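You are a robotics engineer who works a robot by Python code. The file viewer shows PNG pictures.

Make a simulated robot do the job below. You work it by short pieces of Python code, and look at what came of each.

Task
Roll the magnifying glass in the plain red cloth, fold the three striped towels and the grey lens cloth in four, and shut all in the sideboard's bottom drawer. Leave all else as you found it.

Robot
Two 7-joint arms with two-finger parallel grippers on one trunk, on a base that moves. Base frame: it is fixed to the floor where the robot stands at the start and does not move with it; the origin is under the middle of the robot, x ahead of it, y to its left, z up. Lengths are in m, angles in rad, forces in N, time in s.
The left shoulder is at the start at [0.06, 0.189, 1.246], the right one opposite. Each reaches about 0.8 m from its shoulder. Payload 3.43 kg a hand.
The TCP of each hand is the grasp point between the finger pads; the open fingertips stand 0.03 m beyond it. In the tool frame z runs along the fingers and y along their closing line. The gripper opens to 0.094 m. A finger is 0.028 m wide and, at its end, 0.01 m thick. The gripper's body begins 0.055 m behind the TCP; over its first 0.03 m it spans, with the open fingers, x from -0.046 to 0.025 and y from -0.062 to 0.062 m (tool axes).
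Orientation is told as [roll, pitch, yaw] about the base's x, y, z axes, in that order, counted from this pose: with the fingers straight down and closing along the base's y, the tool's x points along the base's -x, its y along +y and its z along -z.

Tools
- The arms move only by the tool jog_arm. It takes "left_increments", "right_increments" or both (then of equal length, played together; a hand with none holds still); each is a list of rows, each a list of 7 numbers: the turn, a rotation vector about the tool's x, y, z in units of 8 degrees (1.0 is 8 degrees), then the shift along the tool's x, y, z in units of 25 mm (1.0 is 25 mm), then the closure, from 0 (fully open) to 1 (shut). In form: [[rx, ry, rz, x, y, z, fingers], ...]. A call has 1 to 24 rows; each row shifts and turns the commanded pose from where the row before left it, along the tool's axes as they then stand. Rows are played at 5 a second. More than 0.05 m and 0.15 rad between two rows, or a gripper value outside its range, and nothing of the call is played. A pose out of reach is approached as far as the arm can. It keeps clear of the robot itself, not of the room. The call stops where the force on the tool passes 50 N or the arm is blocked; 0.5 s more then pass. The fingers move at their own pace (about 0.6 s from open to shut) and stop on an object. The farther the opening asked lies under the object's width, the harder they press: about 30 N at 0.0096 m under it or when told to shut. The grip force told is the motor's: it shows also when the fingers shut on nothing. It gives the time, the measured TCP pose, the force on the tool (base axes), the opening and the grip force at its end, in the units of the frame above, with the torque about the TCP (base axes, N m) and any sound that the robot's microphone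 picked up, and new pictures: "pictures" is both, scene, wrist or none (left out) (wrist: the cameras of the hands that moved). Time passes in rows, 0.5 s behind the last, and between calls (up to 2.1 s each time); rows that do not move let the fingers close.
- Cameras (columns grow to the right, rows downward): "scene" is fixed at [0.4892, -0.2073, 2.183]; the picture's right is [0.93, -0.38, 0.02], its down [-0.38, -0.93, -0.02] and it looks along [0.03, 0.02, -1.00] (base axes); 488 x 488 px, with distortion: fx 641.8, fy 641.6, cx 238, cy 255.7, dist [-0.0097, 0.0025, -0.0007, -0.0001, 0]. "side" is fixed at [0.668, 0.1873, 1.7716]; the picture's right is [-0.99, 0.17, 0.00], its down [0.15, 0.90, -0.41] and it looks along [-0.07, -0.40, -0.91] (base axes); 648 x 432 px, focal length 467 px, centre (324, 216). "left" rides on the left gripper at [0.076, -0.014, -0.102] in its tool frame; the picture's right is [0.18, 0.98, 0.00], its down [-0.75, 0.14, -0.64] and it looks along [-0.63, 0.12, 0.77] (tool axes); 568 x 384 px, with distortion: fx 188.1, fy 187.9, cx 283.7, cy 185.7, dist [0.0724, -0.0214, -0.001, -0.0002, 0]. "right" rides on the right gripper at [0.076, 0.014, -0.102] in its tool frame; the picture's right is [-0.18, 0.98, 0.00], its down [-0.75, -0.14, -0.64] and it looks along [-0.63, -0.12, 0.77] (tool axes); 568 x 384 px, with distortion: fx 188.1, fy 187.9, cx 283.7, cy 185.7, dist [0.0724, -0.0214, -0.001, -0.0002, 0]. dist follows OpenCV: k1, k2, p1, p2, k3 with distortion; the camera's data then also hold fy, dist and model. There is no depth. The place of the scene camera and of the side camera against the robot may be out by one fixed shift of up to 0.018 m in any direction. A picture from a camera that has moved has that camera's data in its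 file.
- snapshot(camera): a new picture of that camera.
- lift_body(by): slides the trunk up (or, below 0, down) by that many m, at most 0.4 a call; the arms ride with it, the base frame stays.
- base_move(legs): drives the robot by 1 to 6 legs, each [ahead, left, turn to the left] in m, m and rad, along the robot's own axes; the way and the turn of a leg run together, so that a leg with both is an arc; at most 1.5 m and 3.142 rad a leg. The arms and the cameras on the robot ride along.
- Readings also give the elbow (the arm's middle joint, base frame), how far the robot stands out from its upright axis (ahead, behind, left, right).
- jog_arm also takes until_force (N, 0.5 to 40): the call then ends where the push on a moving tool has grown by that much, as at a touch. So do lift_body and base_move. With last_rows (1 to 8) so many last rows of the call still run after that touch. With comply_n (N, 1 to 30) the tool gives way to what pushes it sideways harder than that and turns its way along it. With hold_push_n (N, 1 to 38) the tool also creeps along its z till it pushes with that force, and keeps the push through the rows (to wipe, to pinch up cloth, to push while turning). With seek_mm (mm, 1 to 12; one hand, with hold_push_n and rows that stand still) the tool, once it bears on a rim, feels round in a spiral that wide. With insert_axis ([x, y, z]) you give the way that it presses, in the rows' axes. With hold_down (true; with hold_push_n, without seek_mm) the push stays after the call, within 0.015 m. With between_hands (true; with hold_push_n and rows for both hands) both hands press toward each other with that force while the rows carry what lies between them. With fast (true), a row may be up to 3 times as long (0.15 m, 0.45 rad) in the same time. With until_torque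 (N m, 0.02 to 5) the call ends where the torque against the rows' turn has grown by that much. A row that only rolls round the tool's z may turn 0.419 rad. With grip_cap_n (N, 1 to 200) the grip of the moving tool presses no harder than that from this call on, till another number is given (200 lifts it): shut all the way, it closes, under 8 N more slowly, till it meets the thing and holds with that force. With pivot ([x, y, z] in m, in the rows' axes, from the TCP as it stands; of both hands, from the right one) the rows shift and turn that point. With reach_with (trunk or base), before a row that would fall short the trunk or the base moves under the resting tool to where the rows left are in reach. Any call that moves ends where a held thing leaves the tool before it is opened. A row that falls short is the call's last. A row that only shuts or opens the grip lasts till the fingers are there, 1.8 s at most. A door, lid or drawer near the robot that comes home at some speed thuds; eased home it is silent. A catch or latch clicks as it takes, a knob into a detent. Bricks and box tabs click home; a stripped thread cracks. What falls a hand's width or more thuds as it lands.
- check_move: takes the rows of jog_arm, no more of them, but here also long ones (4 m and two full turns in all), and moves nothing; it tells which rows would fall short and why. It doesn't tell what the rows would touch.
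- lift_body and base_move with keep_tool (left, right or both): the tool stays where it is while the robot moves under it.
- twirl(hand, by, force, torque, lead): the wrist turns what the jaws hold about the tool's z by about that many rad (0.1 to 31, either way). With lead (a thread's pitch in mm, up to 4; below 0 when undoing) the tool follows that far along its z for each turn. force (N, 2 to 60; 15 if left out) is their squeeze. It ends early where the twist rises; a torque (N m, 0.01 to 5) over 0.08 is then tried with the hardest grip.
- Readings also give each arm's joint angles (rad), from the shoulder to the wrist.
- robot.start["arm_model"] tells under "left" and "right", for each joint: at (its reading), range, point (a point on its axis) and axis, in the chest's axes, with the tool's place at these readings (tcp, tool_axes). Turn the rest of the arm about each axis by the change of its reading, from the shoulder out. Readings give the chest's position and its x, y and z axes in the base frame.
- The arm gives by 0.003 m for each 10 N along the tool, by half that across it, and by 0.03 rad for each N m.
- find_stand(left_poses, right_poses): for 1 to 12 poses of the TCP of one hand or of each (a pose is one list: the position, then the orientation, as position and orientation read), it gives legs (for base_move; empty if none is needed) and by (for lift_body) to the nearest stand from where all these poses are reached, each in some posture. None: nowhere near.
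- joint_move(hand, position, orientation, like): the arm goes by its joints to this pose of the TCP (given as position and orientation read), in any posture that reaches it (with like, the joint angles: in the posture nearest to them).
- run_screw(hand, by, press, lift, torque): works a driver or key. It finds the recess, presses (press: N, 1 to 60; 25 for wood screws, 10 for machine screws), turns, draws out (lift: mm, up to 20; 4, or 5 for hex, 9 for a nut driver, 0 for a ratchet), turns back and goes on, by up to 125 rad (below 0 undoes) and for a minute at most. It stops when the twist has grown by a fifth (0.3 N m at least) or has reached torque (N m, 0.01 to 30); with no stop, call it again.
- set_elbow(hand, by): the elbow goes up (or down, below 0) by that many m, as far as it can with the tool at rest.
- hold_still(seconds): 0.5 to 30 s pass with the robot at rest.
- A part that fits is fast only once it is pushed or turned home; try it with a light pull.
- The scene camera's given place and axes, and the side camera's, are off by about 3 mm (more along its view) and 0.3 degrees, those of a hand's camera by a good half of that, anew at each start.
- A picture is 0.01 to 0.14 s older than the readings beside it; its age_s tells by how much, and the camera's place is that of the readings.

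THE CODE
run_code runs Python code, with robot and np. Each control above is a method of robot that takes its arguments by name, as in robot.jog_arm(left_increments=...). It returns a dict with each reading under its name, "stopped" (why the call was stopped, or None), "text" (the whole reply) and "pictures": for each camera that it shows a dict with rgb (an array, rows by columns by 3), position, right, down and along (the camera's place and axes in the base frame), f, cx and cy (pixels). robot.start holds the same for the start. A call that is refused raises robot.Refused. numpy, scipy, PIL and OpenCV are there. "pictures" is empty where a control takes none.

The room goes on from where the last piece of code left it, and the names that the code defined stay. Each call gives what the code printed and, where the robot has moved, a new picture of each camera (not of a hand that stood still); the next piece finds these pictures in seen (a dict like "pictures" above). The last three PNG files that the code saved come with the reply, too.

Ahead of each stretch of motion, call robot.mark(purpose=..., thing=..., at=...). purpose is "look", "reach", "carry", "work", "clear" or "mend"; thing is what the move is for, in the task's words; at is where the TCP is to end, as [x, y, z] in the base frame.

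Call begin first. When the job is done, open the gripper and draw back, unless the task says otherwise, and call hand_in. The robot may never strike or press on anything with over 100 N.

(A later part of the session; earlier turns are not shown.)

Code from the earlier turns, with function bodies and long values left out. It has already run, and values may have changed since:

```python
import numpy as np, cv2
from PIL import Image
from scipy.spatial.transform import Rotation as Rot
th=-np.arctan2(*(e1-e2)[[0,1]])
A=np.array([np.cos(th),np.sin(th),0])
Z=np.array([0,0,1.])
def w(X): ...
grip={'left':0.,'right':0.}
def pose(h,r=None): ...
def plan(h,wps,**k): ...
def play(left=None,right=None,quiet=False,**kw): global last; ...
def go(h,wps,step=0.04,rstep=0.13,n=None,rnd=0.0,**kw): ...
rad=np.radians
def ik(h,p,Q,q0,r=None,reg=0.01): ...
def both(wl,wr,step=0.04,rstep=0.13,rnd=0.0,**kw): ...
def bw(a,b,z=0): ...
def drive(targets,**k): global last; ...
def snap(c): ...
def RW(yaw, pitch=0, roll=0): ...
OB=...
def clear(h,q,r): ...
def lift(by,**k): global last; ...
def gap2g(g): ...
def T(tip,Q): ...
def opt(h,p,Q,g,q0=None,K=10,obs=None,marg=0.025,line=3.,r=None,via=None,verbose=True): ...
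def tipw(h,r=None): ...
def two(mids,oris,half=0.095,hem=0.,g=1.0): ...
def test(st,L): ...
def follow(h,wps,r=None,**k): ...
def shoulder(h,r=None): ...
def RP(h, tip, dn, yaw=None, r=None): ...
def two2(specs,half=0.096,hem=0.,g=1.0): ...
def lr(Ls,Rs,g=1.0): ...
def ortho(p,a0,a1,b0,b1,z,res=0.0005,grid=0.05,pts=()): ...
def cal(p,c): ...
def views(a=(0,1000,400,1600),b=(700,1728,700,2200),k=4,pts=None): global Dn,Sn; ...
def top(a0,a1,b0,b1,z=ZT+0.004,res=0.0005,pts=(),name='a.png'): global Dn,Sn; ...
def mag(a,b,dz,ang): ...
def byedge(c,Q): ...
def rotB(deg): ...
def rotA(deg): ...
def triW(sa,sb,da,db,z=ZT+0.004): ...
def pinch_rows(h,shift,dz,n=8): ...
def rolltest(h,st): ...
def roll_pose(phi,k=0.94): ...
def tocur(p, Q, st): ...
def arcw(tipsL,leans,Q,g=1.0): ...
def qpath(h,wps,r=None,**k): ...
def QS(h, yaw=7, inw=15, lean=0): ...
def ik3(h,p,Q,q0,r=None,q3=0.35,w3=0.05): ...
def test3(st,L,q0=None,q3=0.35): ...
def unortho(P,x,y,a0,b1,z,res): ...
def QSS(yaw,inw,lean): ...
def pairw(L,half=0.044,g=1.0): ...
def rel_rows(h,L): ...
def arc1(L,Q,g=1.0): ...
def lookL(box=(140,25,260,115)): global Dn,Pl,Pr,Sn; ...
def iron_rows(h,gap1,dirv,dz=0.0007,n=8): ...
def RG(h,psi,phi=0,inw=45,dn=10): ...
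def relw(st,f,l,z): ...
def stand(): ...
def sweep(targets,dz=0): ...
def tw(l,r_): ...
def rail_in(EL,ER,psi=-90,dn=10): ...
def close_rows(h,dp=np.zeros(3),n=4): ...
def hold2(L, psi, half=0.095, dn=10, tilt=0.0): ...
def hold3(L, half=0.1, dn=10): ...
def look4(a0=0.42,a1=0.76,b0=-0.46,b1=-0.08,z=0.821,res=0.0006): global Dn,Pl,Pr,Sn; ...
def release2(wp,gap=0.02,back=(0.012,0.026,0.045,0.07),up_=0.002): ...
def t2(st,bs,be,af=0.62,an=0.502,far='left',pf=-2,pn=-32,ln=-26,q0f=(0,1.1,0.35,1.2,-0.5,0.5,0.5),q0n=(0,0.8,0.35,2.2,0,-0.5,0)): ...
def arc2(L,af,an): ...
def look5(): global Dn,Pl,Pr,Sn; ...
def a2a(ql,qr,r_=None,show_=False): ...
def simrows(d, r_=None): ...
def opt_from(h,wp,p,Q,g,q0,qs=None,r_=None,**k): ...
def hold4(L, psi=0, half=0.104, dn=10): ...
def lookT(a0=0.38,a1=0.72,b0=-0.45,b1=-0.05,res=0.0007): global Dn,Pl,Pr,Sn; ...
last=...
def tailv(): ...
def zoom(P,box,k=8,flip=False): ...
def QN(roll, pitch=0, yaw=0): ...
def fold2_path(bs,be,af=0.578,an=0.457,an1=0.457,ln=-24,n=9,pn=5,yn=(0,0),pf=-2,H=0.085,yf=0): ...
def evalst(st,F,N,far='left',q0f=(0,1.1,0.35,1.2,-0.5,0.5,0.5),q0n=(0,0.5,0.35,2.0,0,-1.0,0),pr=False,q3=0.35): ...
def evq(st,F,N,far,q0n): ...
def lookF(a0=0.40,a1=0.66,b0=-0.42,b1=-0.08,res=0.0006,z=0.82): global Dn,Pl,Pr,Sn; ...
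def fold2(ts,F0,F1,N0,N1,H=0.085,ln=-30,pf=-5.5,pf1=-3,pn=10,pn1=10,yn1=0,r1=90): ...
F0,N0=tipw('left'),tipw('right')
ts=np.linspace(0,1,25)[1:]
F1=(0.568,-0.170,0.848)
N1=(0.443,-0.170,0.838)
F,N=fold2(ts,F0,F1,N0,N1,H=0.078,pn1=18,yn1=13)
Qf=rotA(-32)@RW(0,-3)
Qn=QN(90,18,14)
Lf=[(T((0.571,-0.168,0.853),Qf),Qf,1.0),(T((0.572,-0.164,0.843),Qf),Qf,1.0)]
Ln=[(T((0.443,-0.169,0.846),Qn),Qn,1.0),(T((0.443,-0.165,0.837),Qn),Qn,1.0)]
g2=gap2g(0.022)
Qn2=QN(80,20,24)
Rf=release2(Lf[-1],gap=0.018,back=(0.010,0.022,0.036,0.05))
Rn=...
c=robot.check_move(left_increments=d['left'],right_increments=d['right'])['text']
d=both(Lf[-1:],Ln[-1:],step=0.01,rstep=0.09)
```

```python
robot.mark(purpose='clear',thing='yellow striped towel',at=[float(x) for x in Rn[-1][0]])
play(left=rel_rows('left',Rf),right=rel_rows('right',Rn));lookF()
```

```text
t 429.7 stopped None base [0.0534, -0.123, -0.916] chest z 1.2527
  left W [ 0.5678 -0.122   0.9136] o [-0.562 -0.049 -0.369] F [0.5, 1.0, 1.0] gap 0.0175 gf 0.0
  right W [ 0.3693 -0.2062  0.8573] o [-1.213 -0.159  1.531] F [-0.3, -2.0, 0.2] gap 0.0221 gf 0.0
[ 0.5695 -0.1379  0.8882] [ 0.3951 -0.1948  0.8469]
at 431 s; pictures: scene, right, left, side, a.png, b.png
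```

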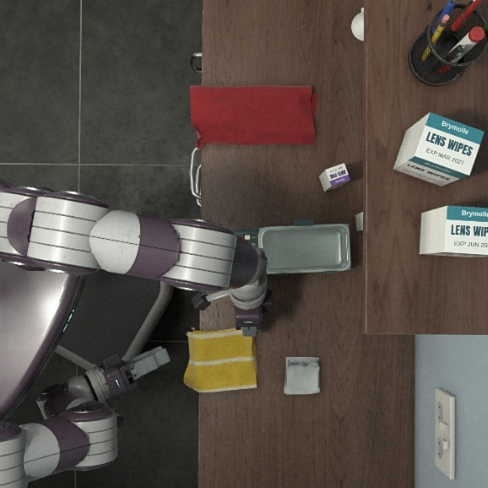

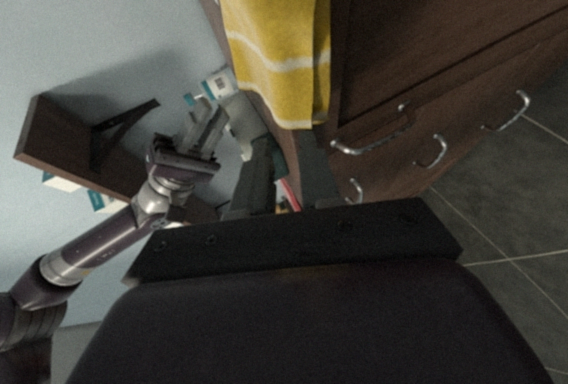

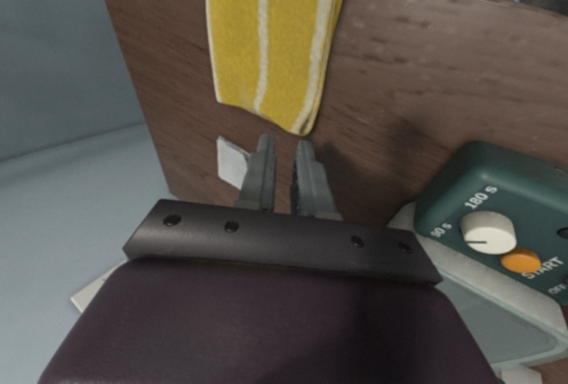

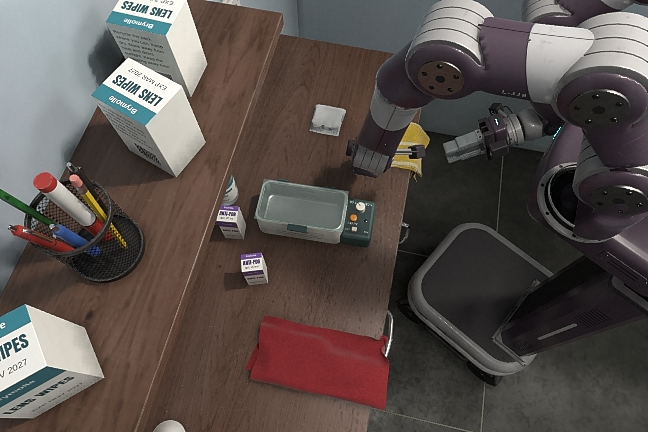

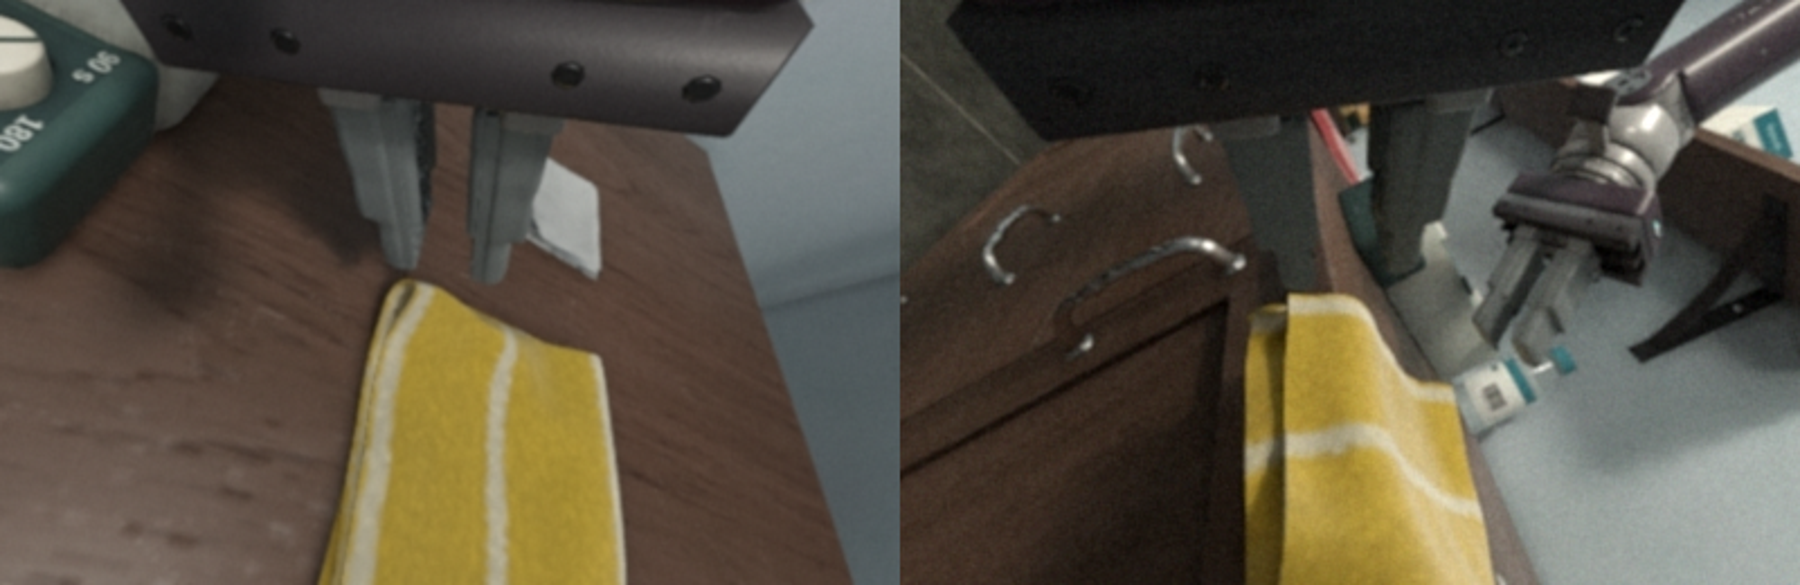

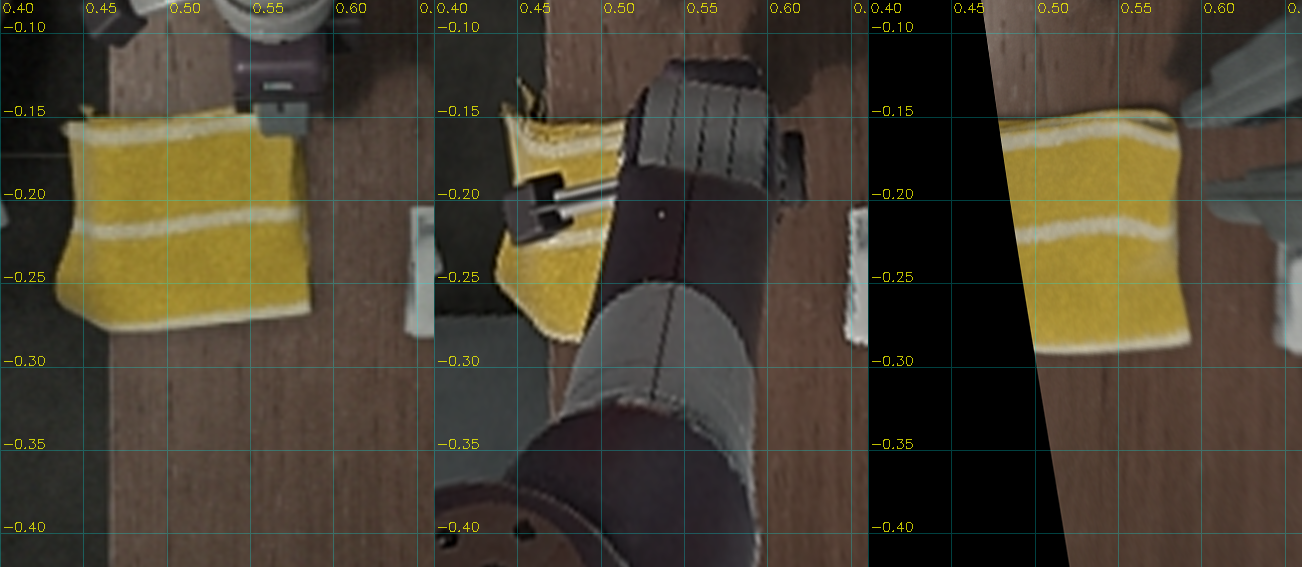

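```python
Qd=RW(0,-2);gd=gap2g(0.068)
path=[(0.557,-0.208),(0.578,-0.19),(0.600,-0.112),(0.65,-0.108),(0.78,-0.108)]
La=[(T((0.562,-0.185,0.885),rotA(-10)@Qd),rotA(-10)@Qd,gd),(T((0.557,-0.208,0.862),Qd),Qd,gd),(T((0.557,-0.208,0.836),Qd),Qd,gd)]
Ld=[(T((a_,b_,0.8245),Qd),Qd,gd) for a_,b_ in path]
rows=plan('left',La+Ld,step=0.03);simrows(dict(left=rows))
print(robot.check_move(left_increments=rows)['text'][:400])
test3(stand(),[('left',(a_,b_,0.8245),Qd) for a_,b_ in path],q0=last['left_joint angles'])
```

```text
arm gaps [0.172 0.165 0.149 0.123 0.108 0.109 0.124 0.136 0.146 0.153 0.155 0.156
 0.157 0.156 0.155 0.151] 
hand gaps [0.171 0.158 0.149 0.132 0.117 0.112 0.135 0.151 0.167 0.188 0.215 0.241
 0.268 0.294 0.298 0.277] 
 {'lcleaner': 0.026} [ 0.24  1.76 -0.22  0.67 -0.01  0.89  0.28] [-0.54  1.26  0.98  1.46 -0.38 -1.74 -1.61]
every row is in reach
(np.float64(0.09687466721201927), np.float64(-0.0927138546958356), np.float64(-29.69359050212237), 1.2527)
   left [ 0.557 -0.208  0.824] [-0.18  1.29 -0.06  1.75  2.84 -0.14 -2.15] 0.001 0.02 {}
   left [ 0.578 -0.19   0.824] [-0.11  1.3  -0.09  1.74  2.84 -0.16 -2.22] 0.001 0.03 {}
   left [ 0.6   -0.112  0.824] [ 0.09  1.25 -0.01  1.78  2.84 -0.1  -2.42] 0.001 0.01 {'cleaner': 0.03, 'panel': 0.051}
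   left [ 0.65  -0.108  0.824] [ 0.13  1.36 -0.14  1.66  2.84 -0.22 -2.46] 0.002 0.06 {'cleaner': 0.028}
   left [ 0.78  -0.108  0.824] [ 0.18  1.61 -0.2   1.01  2.84 -0.62 -2.56] 0.009 0.18 {'shelf': 0.059, 'cleaner': 0.034}
at 431 s; pictures: scene, side
```

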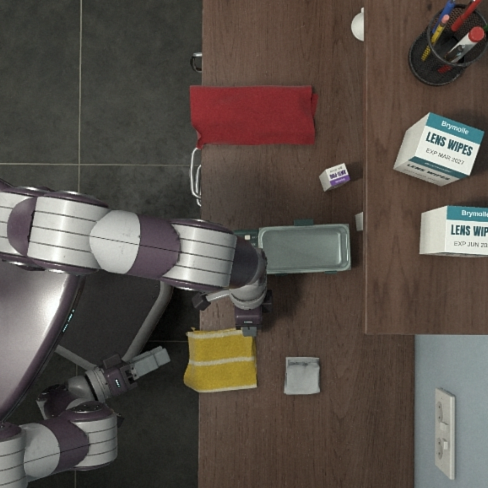

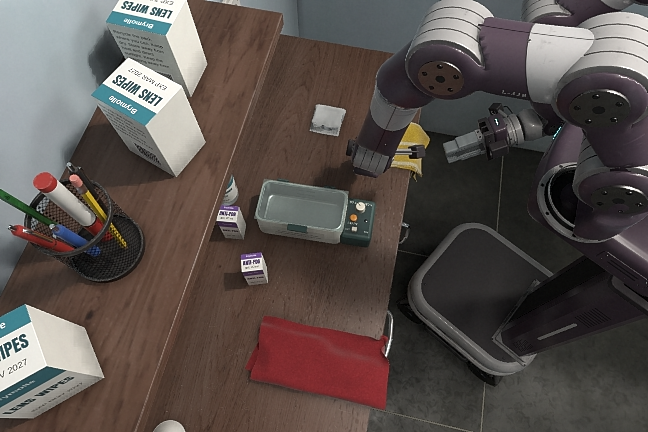

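```python
def qrows(h,rows,r_=None,pr=True):
    r_=r_ or last;q=np.array(r_[h+'_joint angles']);p,R_=pose(h,r_);out=[q]
    for x in rows:
        x=np.array(x);p=p+R_@x[3:6]*0.025;R_=R_@Rot.from_rotvec(x[:3]*rad(8)).as_matrix();q=ik(h,p,R_,q,r_)[0];out.append(q)
    out=np.array(out)
    if pr: print(out.round(2))
    return out
pit=[8,8,8,6,-3]
Qa=RW(0,8)
La=[(T((0.562,-0.185,0.885),rotA(-10)@Qa),rotA(-10)@Qa,gd),(T((0.557,-0.208,0.862),Qa),Qa,gd),(T((0.557,-0.208,0.836),Qa),Qa,gd)]
Ld=[(T((a_,b_,0.8255),RW(0,p_)),RW(0,p_),gd) for (a_,b_),p_ in zip(path,pit)]
rows=plan('left',La+Ld,step=0.03);simrows(dict(left=rows));qrows('left',rows)
print(robot.check_move(left_increments=rows)['text'][:400])
```

```text
arm gaps [0.173 0.167 0.158 0.145 0.127 0.119 0.128 0.14  0.149 0.157 0.158 0.159
 0.159 0.158 0.157 0.153] 
hand gaps [0.181 0.176 0.175 0.166 0.149 0.138 0.158 0.174 0.189 0.206 0.231 0.254
 0.277 0.3   0.303 0.287] 
 {'lcleaner': 0.025} [ 0.24  1.68 -0.12  0.69 -0.02  0.84  0.29] [-0.54  1.26  0.98  1.46 -0.38 -1.74 -1.61]
[[ 0.35  0.62  0.92  1.47  1.65  0.54 -1.43]
 [ 0.24  0.69  0.76  1.53  1.51  0.43 -1.19]
 [ 0.15  0.81  0.53  1.61  1.24  0.36 -0.84]
 [ 0.07  0.93  0.32  1.65  0.8   0.36 -0.33]
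 [-0.02  1.02  0.22  1.6   0.43  0.41  0.13]
 [-0.1   1.12  0.17  1.5   0.18  0.47  0.46]
 [-0.1   1.2   0.18  1.44  0.18  0.45  0.45]
 [-0.05  1.23  0.16  1.4   0.16  0.47  0.42]
 [ 0.02  1.21  0.18  1.42  0.15  0.46  0.36]
 [ 0.08  1.2   0.19  1.44  0.14  0.44  0.31]
 [ 0.14  1.2   0.19  1.45  0.12  0.43  0.26]
 [ 0.17  1.25  0.15  1.36  0.08  0.5   0.27]
 [ 0.19  1.3   0.11  1.27  0.05  0.55  0.28]
 [ 0.2   1.37  0.06  1.16  0.03  0.6   0.29]
 [ 0.22  1.44  0.02  1.04  0.01  0.66  0.3 ]
 [ 0.23  1.54 -0.04  0.9  -0.01  0.73  0.3 ]
 [ 0.24  1.68 -0.12  0.69 -0.02  0.84  0.29]]
every row is in reach
at 431 s; pictures: scene, side
```

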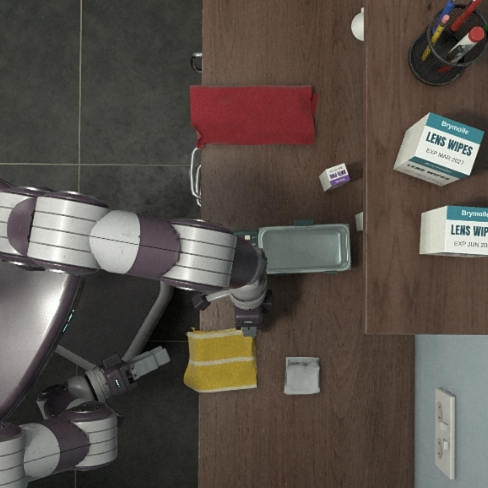

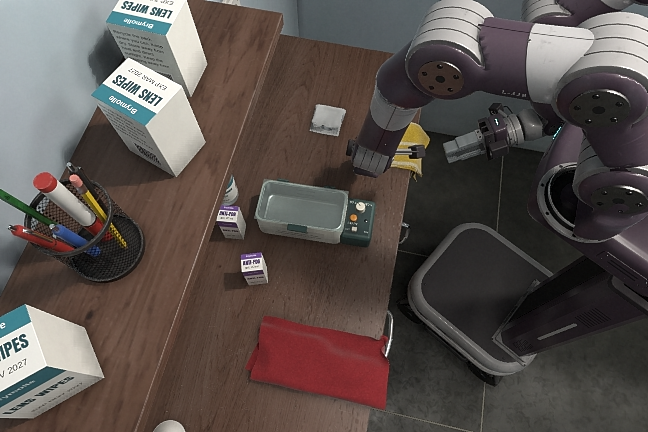

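```python
robot.mark(purpose='carry',thing='folded yellow towel',at=[float(x) for x in Ld[-1][0]])
go('left',La,step=0.025,rstep=0.11,rnd=0.015)
go('left',[(T((0.557,-0.208,0.82),Qa),Qa,gd)],step=0.003,until_force=3);print(tipw('left'))
z0=tipw('left')[2]-0.0005
L=[(T((a_,b_,z0),Qa),Qa,gd) for a_,b_ in[(0.578,-0.198),(0.592,-0.16)]]
go('left',L,step=0.012,hold_push_n=4);lookF(a0=0.42,a1=0.74,b0=-0.34,b1=0.0)
```

```text
t 432.7 stopped None base [0.0535, -0.123, -0.916] chest z 1.2526
  left W [ 0.5611 -0.2071  0.8644] o [-0.003  0.141 -0.405] F [0.2, 0.6, 0.4] gap 0.0682 gf 0.1
t 434.3 stopped stopped in row 5 (left hand): the force on the tool changed by as much as was asked; the commanded pose now lies on the row's line, as far along as the tool got base [0.0535, -0.1231, -0.916] chest z 1.2526
  left W [ 0.5608 -0.2081  0.8549] o [-0.002  0.142 -0.396] F [0.5, 0.6, 1.6] gap 0.0682 gf 0.0
[ 0.5565 -0.2082  0.8252]
t 435.9 stopped None base [0.0534, -0.1231, -0.916] chest z 1.2528
  left W [ 0.5962 -0.1607  0.8536] o [ 0.007  0.133 -0.395] F [-0.7, -0.6, 5.2] gap 0.0679 gf 0.0
[ 0.5922 -0.1605  0.8239] [ 0.3955 -0.1952  0.8472]
at 436 s; pictures: scene, left, side, a.png, b.png
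```

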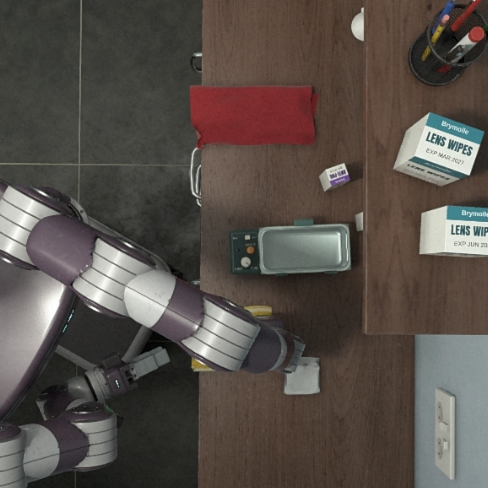

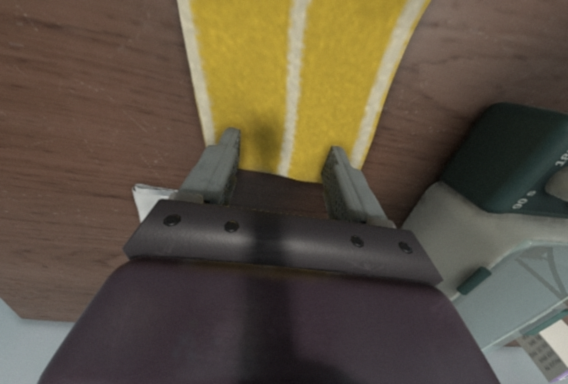

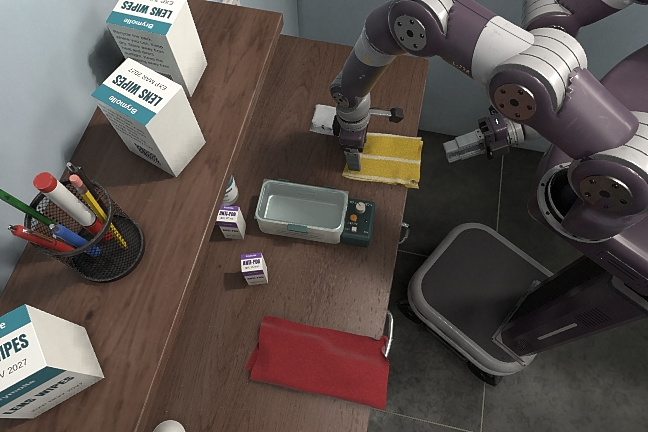

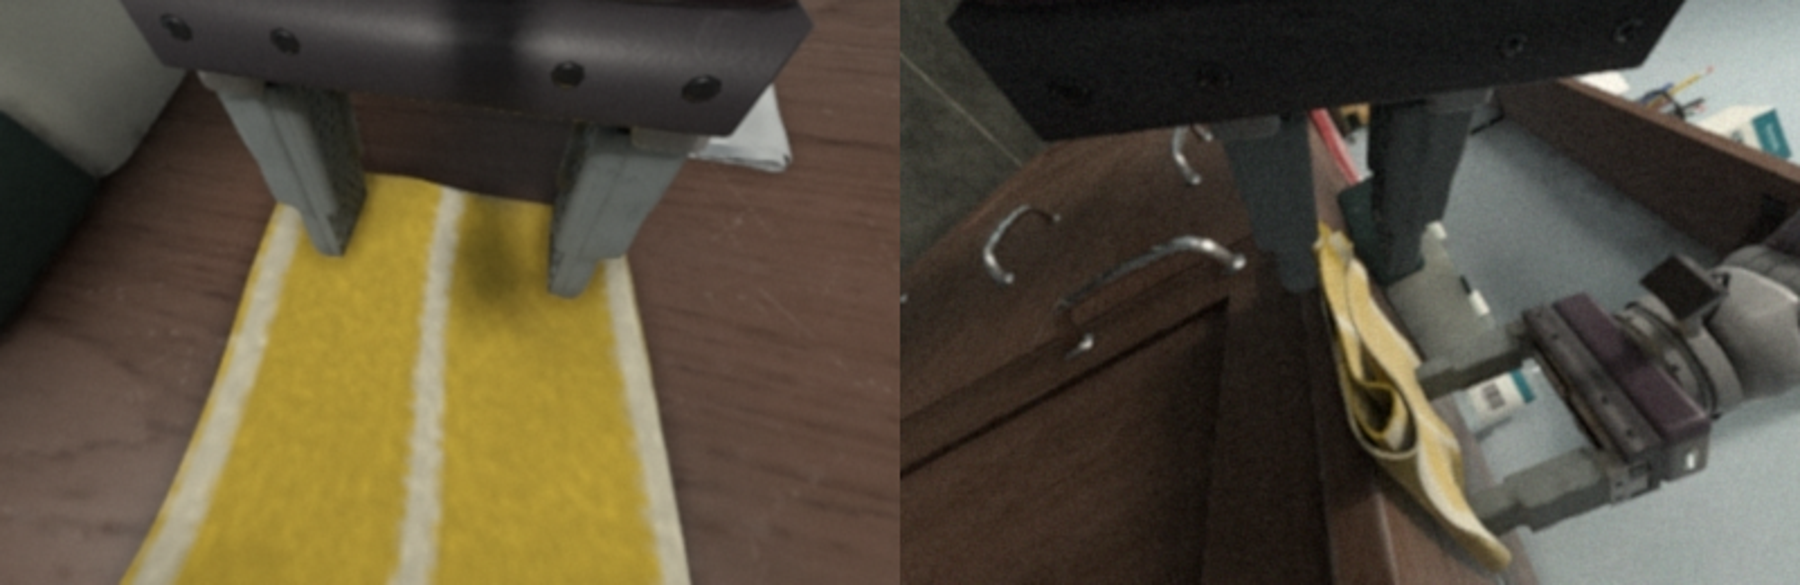

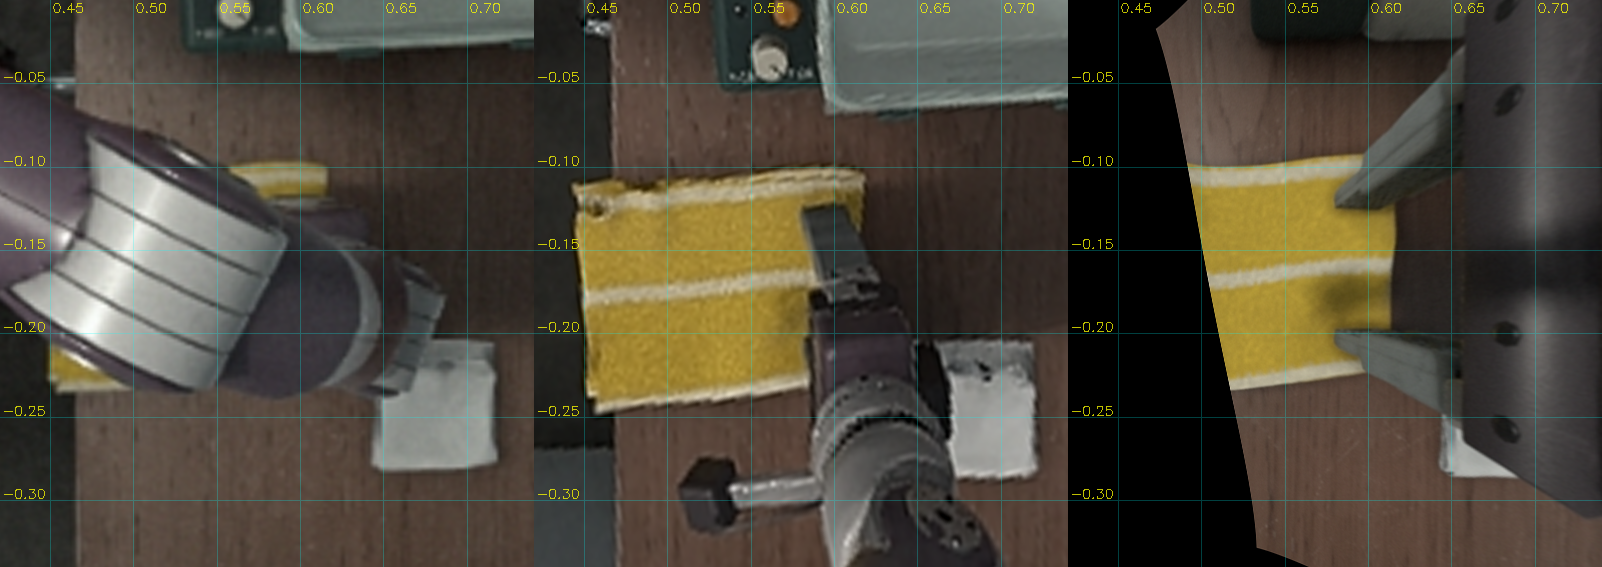

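```python
z0=tipw('left')[2]
L=[(T((a_,b_,z0-0.014*(np.sin(rad(8))-abs(np.sin(rad(p_))))),RW(y_,p_)),RW(y_,p_),gd) for a_,b_,p_,y_ in[(0.605,-0.128,8,-1),(0.635,-0.116,7,-3),(0.72,-0.115,2,-4),(0.792,-0.115,-5,-4)]]
rows=plan('left',L,step=0.018,rnd=0.01);print(len(rows));simrows(dict(left=rows))
c=robot.check_move(left_increments=rows)['text'];print(c[:400])
if 'would fall short' not in c:
    play(left=rows,hold_push_n=3.5);lookF(a0=0.56,a1=0.88,b0=-0.34,b1=0.0)
```

```text
13
arm gaps [0.145 0.15  0.153 0.155 0.155 0.155 0.155 0.155 0.155 0.154 0.153 0.151
 0.15 ] 
hand gaps [0.191 0.203 0.218 0.233 0.247 0.261 0.274 0.288 0.302 0.299 0.293 0.286
 0.274] 
 {'lcleaner': 0.03} [ 0.23  1.77 -0.2   0.62 -0.03  0.86  0.23] [-0.54  1.26  0.98  1.46 -0.38 -1.74 -1.61]
every row is in reach
t 439.0 stopped None base [0.0535, -0.1231, -0.916] chest z 1.2529
  left W [ 0.7896 -0.1144  0.8534] o [ 0.    -0.084 -0.466] F [-0.1, 1.1, 2.4] gap 0.0684 gf 0.1
[ 0.7922 -0.1145  0.8235] [ 0.396  -0.1948  0.8472]
at 439 s; pictures: scene, left, side, a.png, b.png
```

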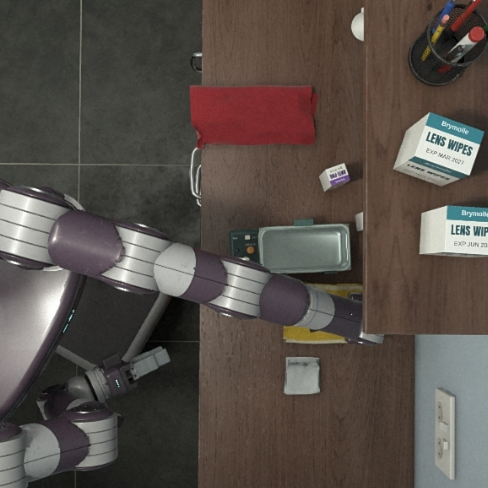

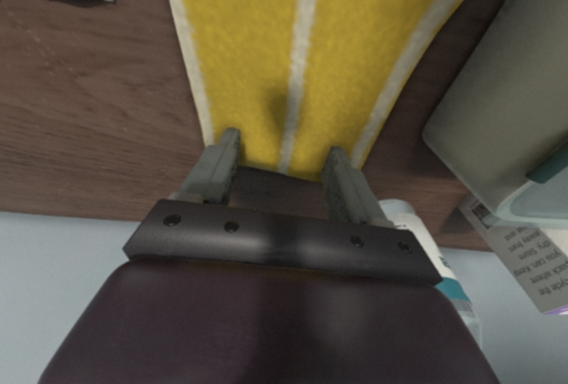

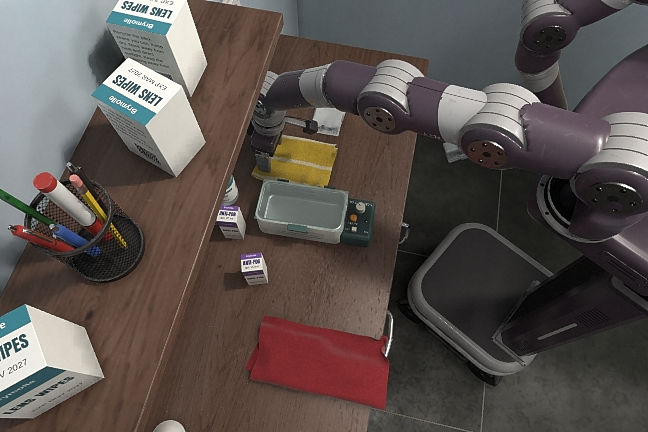

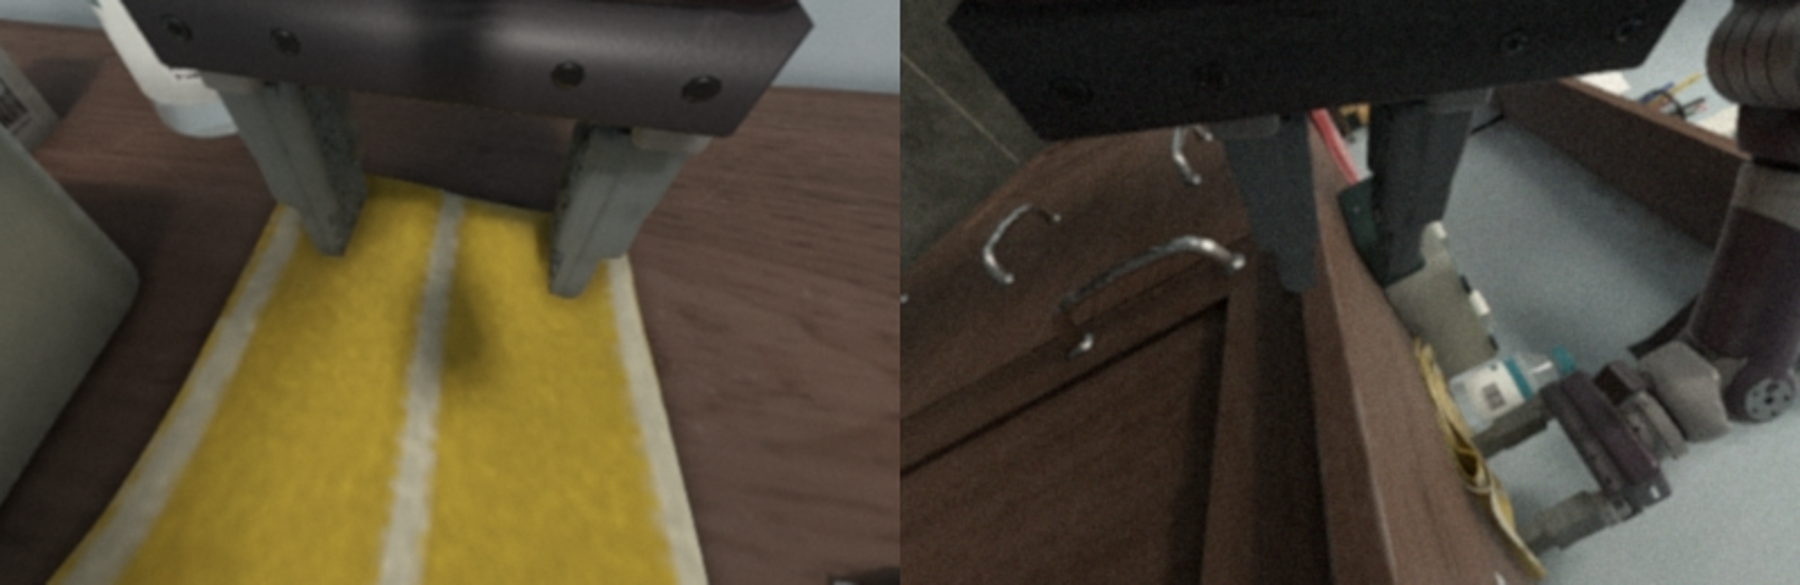

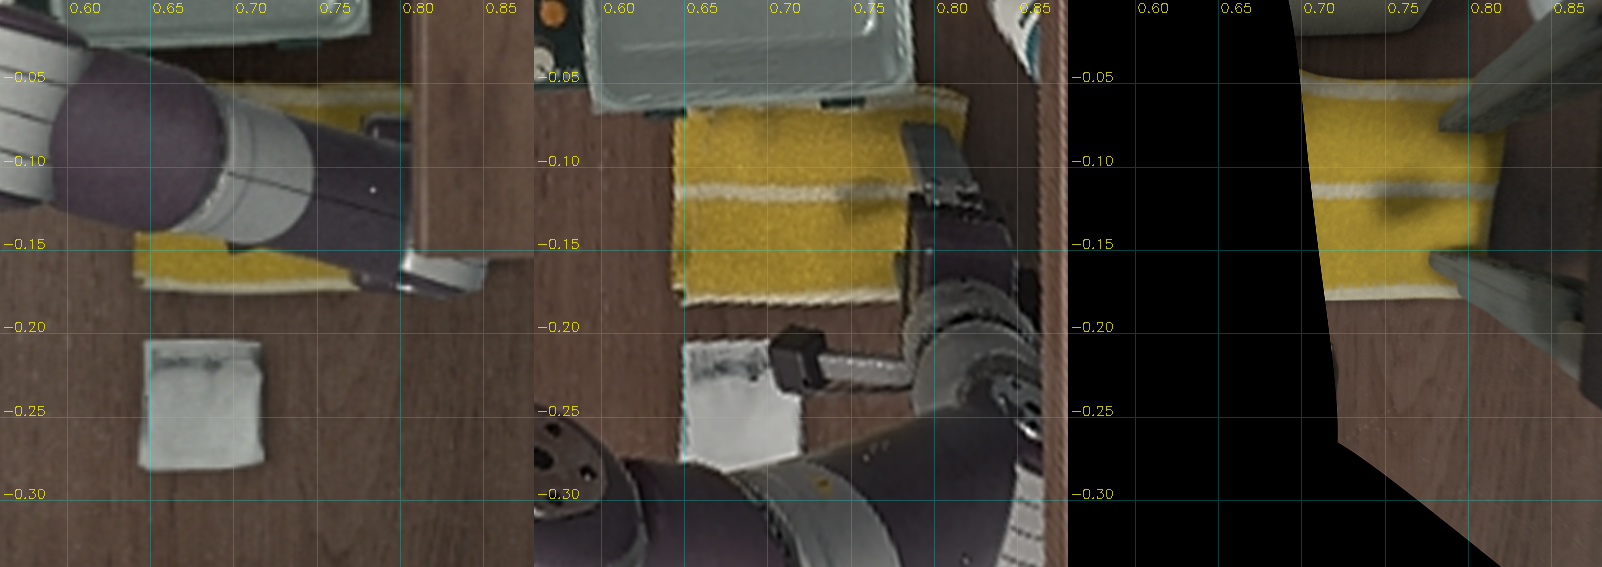

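```python
for cz in(1.33,1.41):
    st=(0.07,-0.175,-90,cz)
    for h,sg in(('left',1),('right',-1)):
        test3(st,[(h,tuple(relw(st,f_,sg*l_,z_)),RG(h,-90,ph)) for f_,l_,z_,ph in((0.46,0.18,1.21,10),(0.57,0.105,1.205,0),(0.35,0.104,1.25,50))],q0=(0.3,0.8,0.35,1.6,-1.0,-1.0,0.5))
print(last['left_joint angles'],last['right_joint angles'])
```

```text
(0.07, -0.175, -90, 1.33)
   left [ 0.25  -0.635  1.21 ] [ 0.56  0.53  0.35  2.14 -1.41 -1.25  0.26] 0.0 0.0 {}
   left [ 0.175 -0.745  1.205] [ 0.22  0.7   0.35  1.84 -1.06 -1.27  0.22] 0.0 0.0 {}
   left [ 0.174 -0.525  1.25 ] [ 0.34 -0.02  0.35  2.36 -1.87 -0.92  1.38] 0.0 0.0 {}
(0.07, -0.175, -90, 1.33)
   right [-0.11  -0.635  1.21 ] [ 0.56  0.53  0.35  2.14 -1.42 -1.25  0.26] 0.0 0.0 {}
   right [-0.035 -0.745  1.205] [ 0.23  0.71  0.35  1.84 -1.07 -1.27  0.22] 0.0 0.0 {}
   right [-0.034 -0.525  1.25 ] [ 0.35 -0.02  0.35  2.35 -1.87 -0.92  1.38] 0.0 0.0 {}
(0.07, -0.175, -90, 1.41)
   left [ 0.25  -0.635  1.21 ] [ 0.56  0.81  0.35  2.04 -1.35 -1.29  0.06] 0.0 0.0 {}
   left [ 0.175 -0.745  1.205] [ 0.22  0.96  0.35  1.72 -1.03 -1.34  0.1 ] 0.0 0.0 {}
   left [ 0.174 -0.525  1.25 ] [ 0.34  0.3   0.35  2.4  -1.57 -0.86  0.92] 0.0 0.0 {}
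(0.07, -0.175, -90, 1.41)
   right [-0.11  -0.635  1.21 ] [ 0.56  0.81  0.35  2.04 -1.36 -1.29  0.07] 0.0 0.0 {}
   right [-0.035 -0.745  1.205] [ 0.23  0.96  0.35  1.72 -1.03 -1.34  0.1 ] 0.0 0.0 {}
   right [-0.034 -0.525  1.25 ] [ 0.35  0.3   0.35  2.39 -1.58 -0.87  0.92] 0.0 0.0 {}
[0.236, 1.74, -0.178, 0.646, -0.024, 0.848, 0.23] [-0.538, 1.258, 0.979, 1.463, -0.377, -1.74, -1.613]
at 439 s; pictures: none, as the robot has not moved
```

```python
OB['bottle']=([0.82,-0.035,0.8],[0.89,0.03,0.97])
st=stand();psi=st[2];g4=gap2g(0.04)
p,Q=pose('left');wp=(p+Z*0.045-A*0.012,Q,grip['left'])
Ql,Qr=RG('left',psi,10),RG('right',psi,10)
pl,pr_=T(relw(st,0.46,0.18,1.08),Ql),T(relw(st,0.46,-0.18,1.08),Qr)
q0=np.array((0.56,0.7,0.35,2.1,-1.38,-1.27,0.15))
Ll=[wp]+opt_from('left',wp,pl,Ql,g4,q0,K=14,marg=0.04)
Lr=opt('right',pr_,Qr,g4,q0=q0,K=15,marg=0.04)
d=both(Ll,Lr,step=0.035,rstep=0.12);print(len(d['left']));simrows(d)
print(np.array([w(x[0]+0.03*x[1][:,2]) for x in Ll]).round(3)[::2]);print(np.array([w(x[0]+0.03*x[1][:,2]) for x in Lr]).round(3)[::2])
qrows('left',d['left']);
print(robot.check_move(left_increments=d['left'][:24],right_increments=d['right'][:24])['text'][:400])
```

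```text
left end [ 0.56  0.77  0.25  2.14 -1.36 -1.28  0.1 ] err 0.0 off line 0.025 clear {'sb': 0.039, 'shelf': 0.023, 'cleaner': 0.041, 'bottle': 0.024}
right end [ 0.56  0.52  0.69  1.87 -1.4  -1.26  0.2 ] err 0.0 off line 0.007 clear {}
16
arm gaps [0.178 0.193 0.209 0.223 0.227 0.228 0.228 0.228 0.228 0.228 0.228 0.228
 0.228 0.228 0.228 0.228] 
hand gaps [0.301 0.313 0.31  0.309 0.316 0.328 0.337 0.341 0.341 0.34  0.344 0.35
 0.36  0.37  0.384 0.4  ] 
 {'lshelf': 0.028, 'lbottle': 0.022} [ 0.56  0.77  0.26  2.14 -1.36 -1.28  0.1 ] [ 0.56  0.65  0.46  2.01 -1.38 -1.27  0.14]
[[ 0.78  -0.115  0.869]
 [ 0.754 -0.132  0.878]
 [ 0.739 -0.129  0.912]
 [ 0.714 -0.133  0.945]
 [ 0.684 -0.143  0.976]
 [ 0.653 -0.153  1.009]
 [ 0.621 -0.161  1.043]
 [ 0.586 -0.164  1.08 ]]
[[ 0.4   -0.213  0.861]
 [ 0.403 -0.25   0.891]
 [ 0.406 -0.287  0.922]
 [ 0.408 -0.325  0.954]
 [ 0.409 -0.363  0.985]
 [ 0.41  -0.401  1.016]
 [ 0.41  -0.44   1.048]
 [ 0.407 -0.477  1.08 ]]
[[ 0.24  1.74 -0.18  0.65 -0.02  0.85  0.23]
 [ 0.23  1.56 -0.13  0.87 -0.03  0.76  0.24]
 [ 0.18  1.42 -0.07  1.07 -0.09  0.61  0.28]
 [ 0.15  1.29 -0.01  1.24 -0.2   0.43  0.34]
 [ 0.15  1.16  0.06  1.4  -0.32  0.25  0.38]
 [ 0.17  1.04  0.13  1.53 -0.4   0.08  0.37]
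 [ 0.19  0.99  0.09  1.7  -0.55 -0.08  0.43]
 [ 0.22  0.93  0.11  1.8  -0.64 -0.22  0.43]
 [ 0.26  0.88  0.12  1.88 -0.73 -0.36  0.42]
 [ 0.29  0.84  0.14  1.95 -0.82 -0.49  0.41]
 [ 0.33  0.81  0.16  2.   -0.9  -0.62  0.38]
 [ 0.37  0.79  0.18  2.05 -0.98 -0.74  0.35]
 [ 0.41  0.77  0.19  2.08 -1.06 -0.85  0.31]
 [ 0.45  0.77  0.21  2.1  -1.14 -0.97  0.26]
 [ 0.49  0.76  0.22  2.12 -1.21 -1.07  0.21]
 [ 0.52  0.76  0.24  2.13 -1.29 -1.18  0.16]
 [ 0.56  0.77  0.26  2.14 -1.36 -1.28  0.1 ]]
every row is in reach
at 439 s; pictures: scene, side
```

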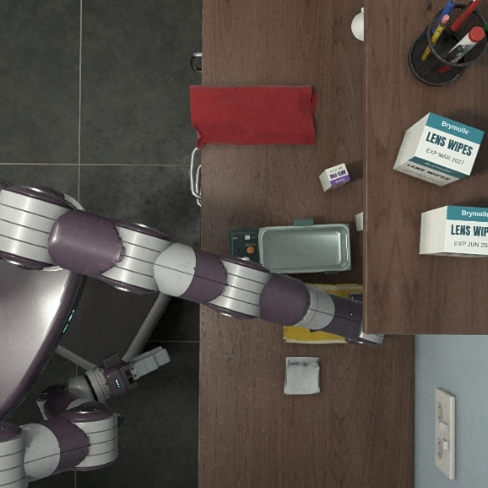

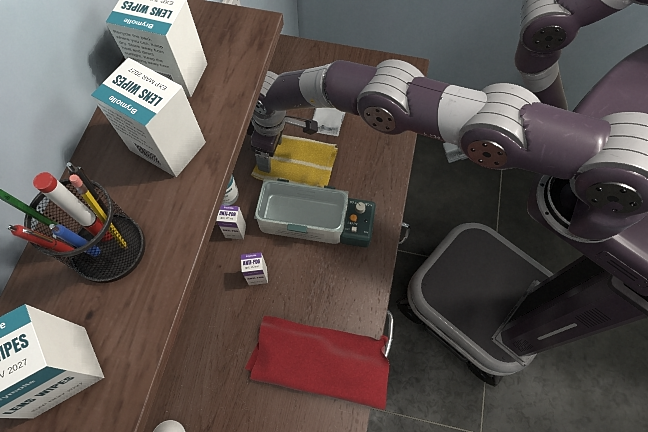

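```python
OB['shelf']=([0.716,-0.112,1.23],[0.92,0.9,1.26])
Qw=RW(-10,-12);wp0=(p+Z*0.036-A*0.012,Q,grip['left']);wp=(T((0.705,-0.14,0.875),Qw),Qw,grip['left'])
Ll=[wp0,wp]+opt_from('left',wp,pl,Ql,g4,q0,K=12,marg=0.055)
d=both(Ll,Lr,step=0.035,rstep=0.12);print(len(d['left']));simrows(d);q_=qrows('left',d['left'],pr=False);print(np.abs(np.diff(q_,axis=0)).max())
print([clear('left',q,last)['shelf'] for q in q_])
c=robot.check_move(left_increments=d['left'][:24],right_increments=d['right'][:24])['text'];print(c[:300])
```

```text
left end [ 0.56  0.73  0.32  2.1  -1.37 -1.28  0.12] err 0.0 off line 0.011 clear {'sb': 0.051, 'shelf': 0.06}
16
arm gaps [0.178 0.195 0.209 0.219 0.227 0.228 0.228 0.228 0.228 0.228 0.228 0.228
 0.228 0.228 0.228 0.228] 
hand gaps [0.303 0.313 0.281 0.27  0.279 0.293 0.305 0.314 0.317 0.32  0.327 0.337
 0.351 0.364 0.381 0.4  ] 
 {'lshelf': 0.031, 'lbottle': 0.023} [ 0.56  0.77  0.25  2.14 -1.36 -1.28  0.1 ] [ 0.56  0.65  0.46  2.01 -1.38 -1.27  0.14]
0.27886136271887696
[0.065, 0.031, 0.031, 0.047, 0.063, 0.072, 0.082, 0.09, 0.097, 0.104, 0.11, 0.116, 0.121, 0.126, 0.128, 0.127, 0.127]
every row is in reach
at 439 s; pictures: scene, side
```

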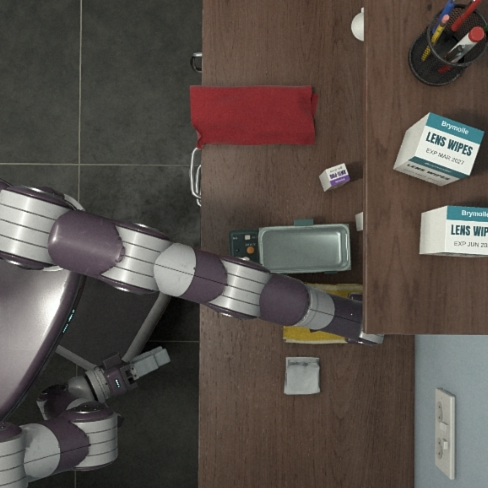

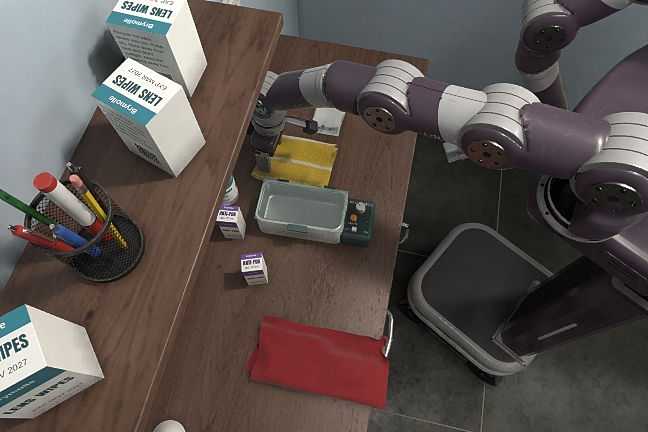

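```python
Q0_=RW(-6,-11);wp0=(T((0.782,-0.118,0.856),Q0_),Q0_,grip['left']);Ll[0]=wp0
d=both(Ll,Lr,step=0.035,rstep=0.12);q_=qrows('left',d['left'],pr=False);print([clear('left',q,last)['shelf'] for q in q_][:5])
robot.mark(purpose='reach',thing='green striped towel',at=[float(x) for x in bw(0.07,-0.74,1.2)])
play(**d);print(last['left_joint angles'],last['right_joint angles'])
OB['rail']=([-0.13,-0.90,1.06],[0.555,-0.745,1.37]);OB['wall']=([-3,-2,0],[3,-0.875,3])
sweep([(0.07,-0.17,th+rad(-90))],dz=0.13)
top(0.56,0.88,-0.34,0.0,res=0.0005)
```

```text
[0.065, 0.034, 0.04, 0.052, 0.064]
t 443.5 stopped None base [0.0534, -0.123, -0.916] chest z 1.2528
  left W [ 0.5784 -0.1347  1.0887] o [-0.415 -1.253 -1.299] F [1.6, 0.2, 1.7] gap 0.0391 gf 0.1
  right W [ 0.3788 -0.4863  1.0887] o [ 0.402 -1.25  -0.523] F [-0.4, -2.3, 0.3] gap 0.0403 gf 0.1
[0.571, 0.799, 0.204, 2.168, -1.379, -1.286, 0.099] [0.559, 0.63, 0.494, 2.004, -1.375, -1.274, 0.143]
{'lshelf': 0.085, 'rrail': 0.079, 'base-sb': 0.063}
at 444 s; pictures: scene, right, left, side, a.png
```

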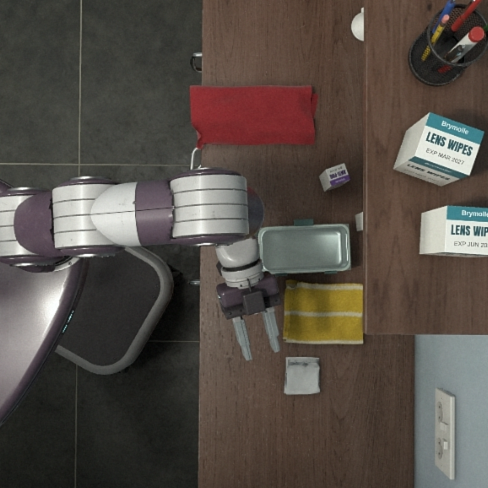

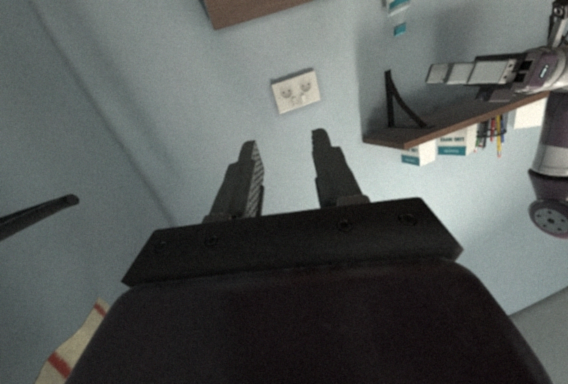

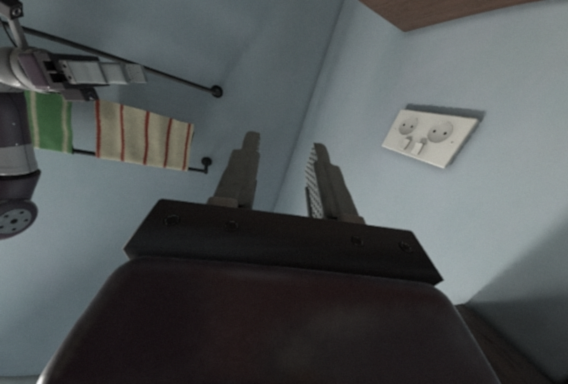

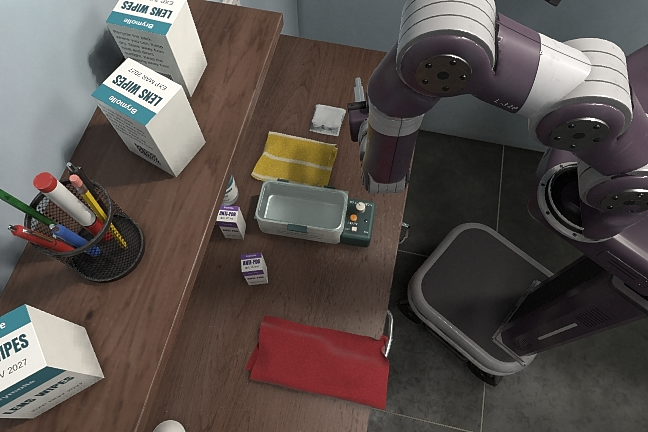

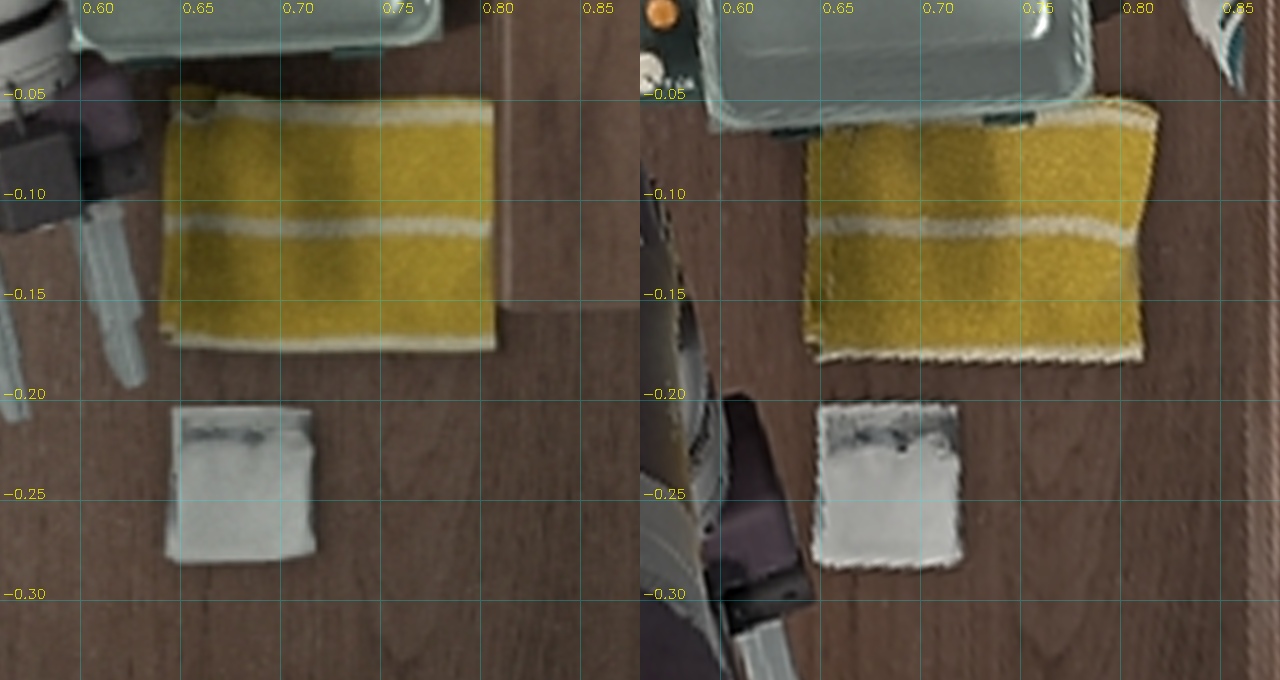

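```python
drive([(0.072,-0.17,th+rad(-90))]);lift(0.13)
Pr=snap('right');Pl=snap('left')
Image.fromarray(np.hstack([zoom(Pl,(40,20,340,300),k=3),zoom(Pr,(228,20,528,300),k=3)])).save('a.png')
print(tipw('left'),tipw('right'))
```

```text
[[ 0.0569 -0.0632 -1.0525]]
t 446.7 stopped None base [-0.0004, -0.1864, -1.967] chest z 1.2528
  left W [ 0.2729 -0.6124  1.0878] o [-0.415 -1.253 -2.349] F [0.8, -0.9, 2.2] gap 0.0391 gf 0.2
  right W [-0.1313 -0.6137  1.0889] o [ 0.399 -1.25  -1.573] F [-2.3, -0.9, 0.5] gap 0.0403 gf 0.1
base W [ 0.0718 -0.172 ] -1.5692509210009518
t 448.9 stopped None base [-0.0004, -0.1864, -1.967] chest z 1.3825
  left W [ 0.2728 -0.613   1.2176] o [-0.415 -1.251 -2.349] F [0.8, -1.0, 2.2] gap 0.0391 gf 0.0
  right W [-0.1315 -0.6142  1.2176] o [ 0.402 -1.25  -1.574] F [-2.3, -1.0, 0.4] gap 0.0403 gf 0.0
[ 0.2519 -0.6327  1.209 ] [-0.1106 -0.6338  1.2089]
at 449 s; pictures: scene, right, left, side, a.png
```

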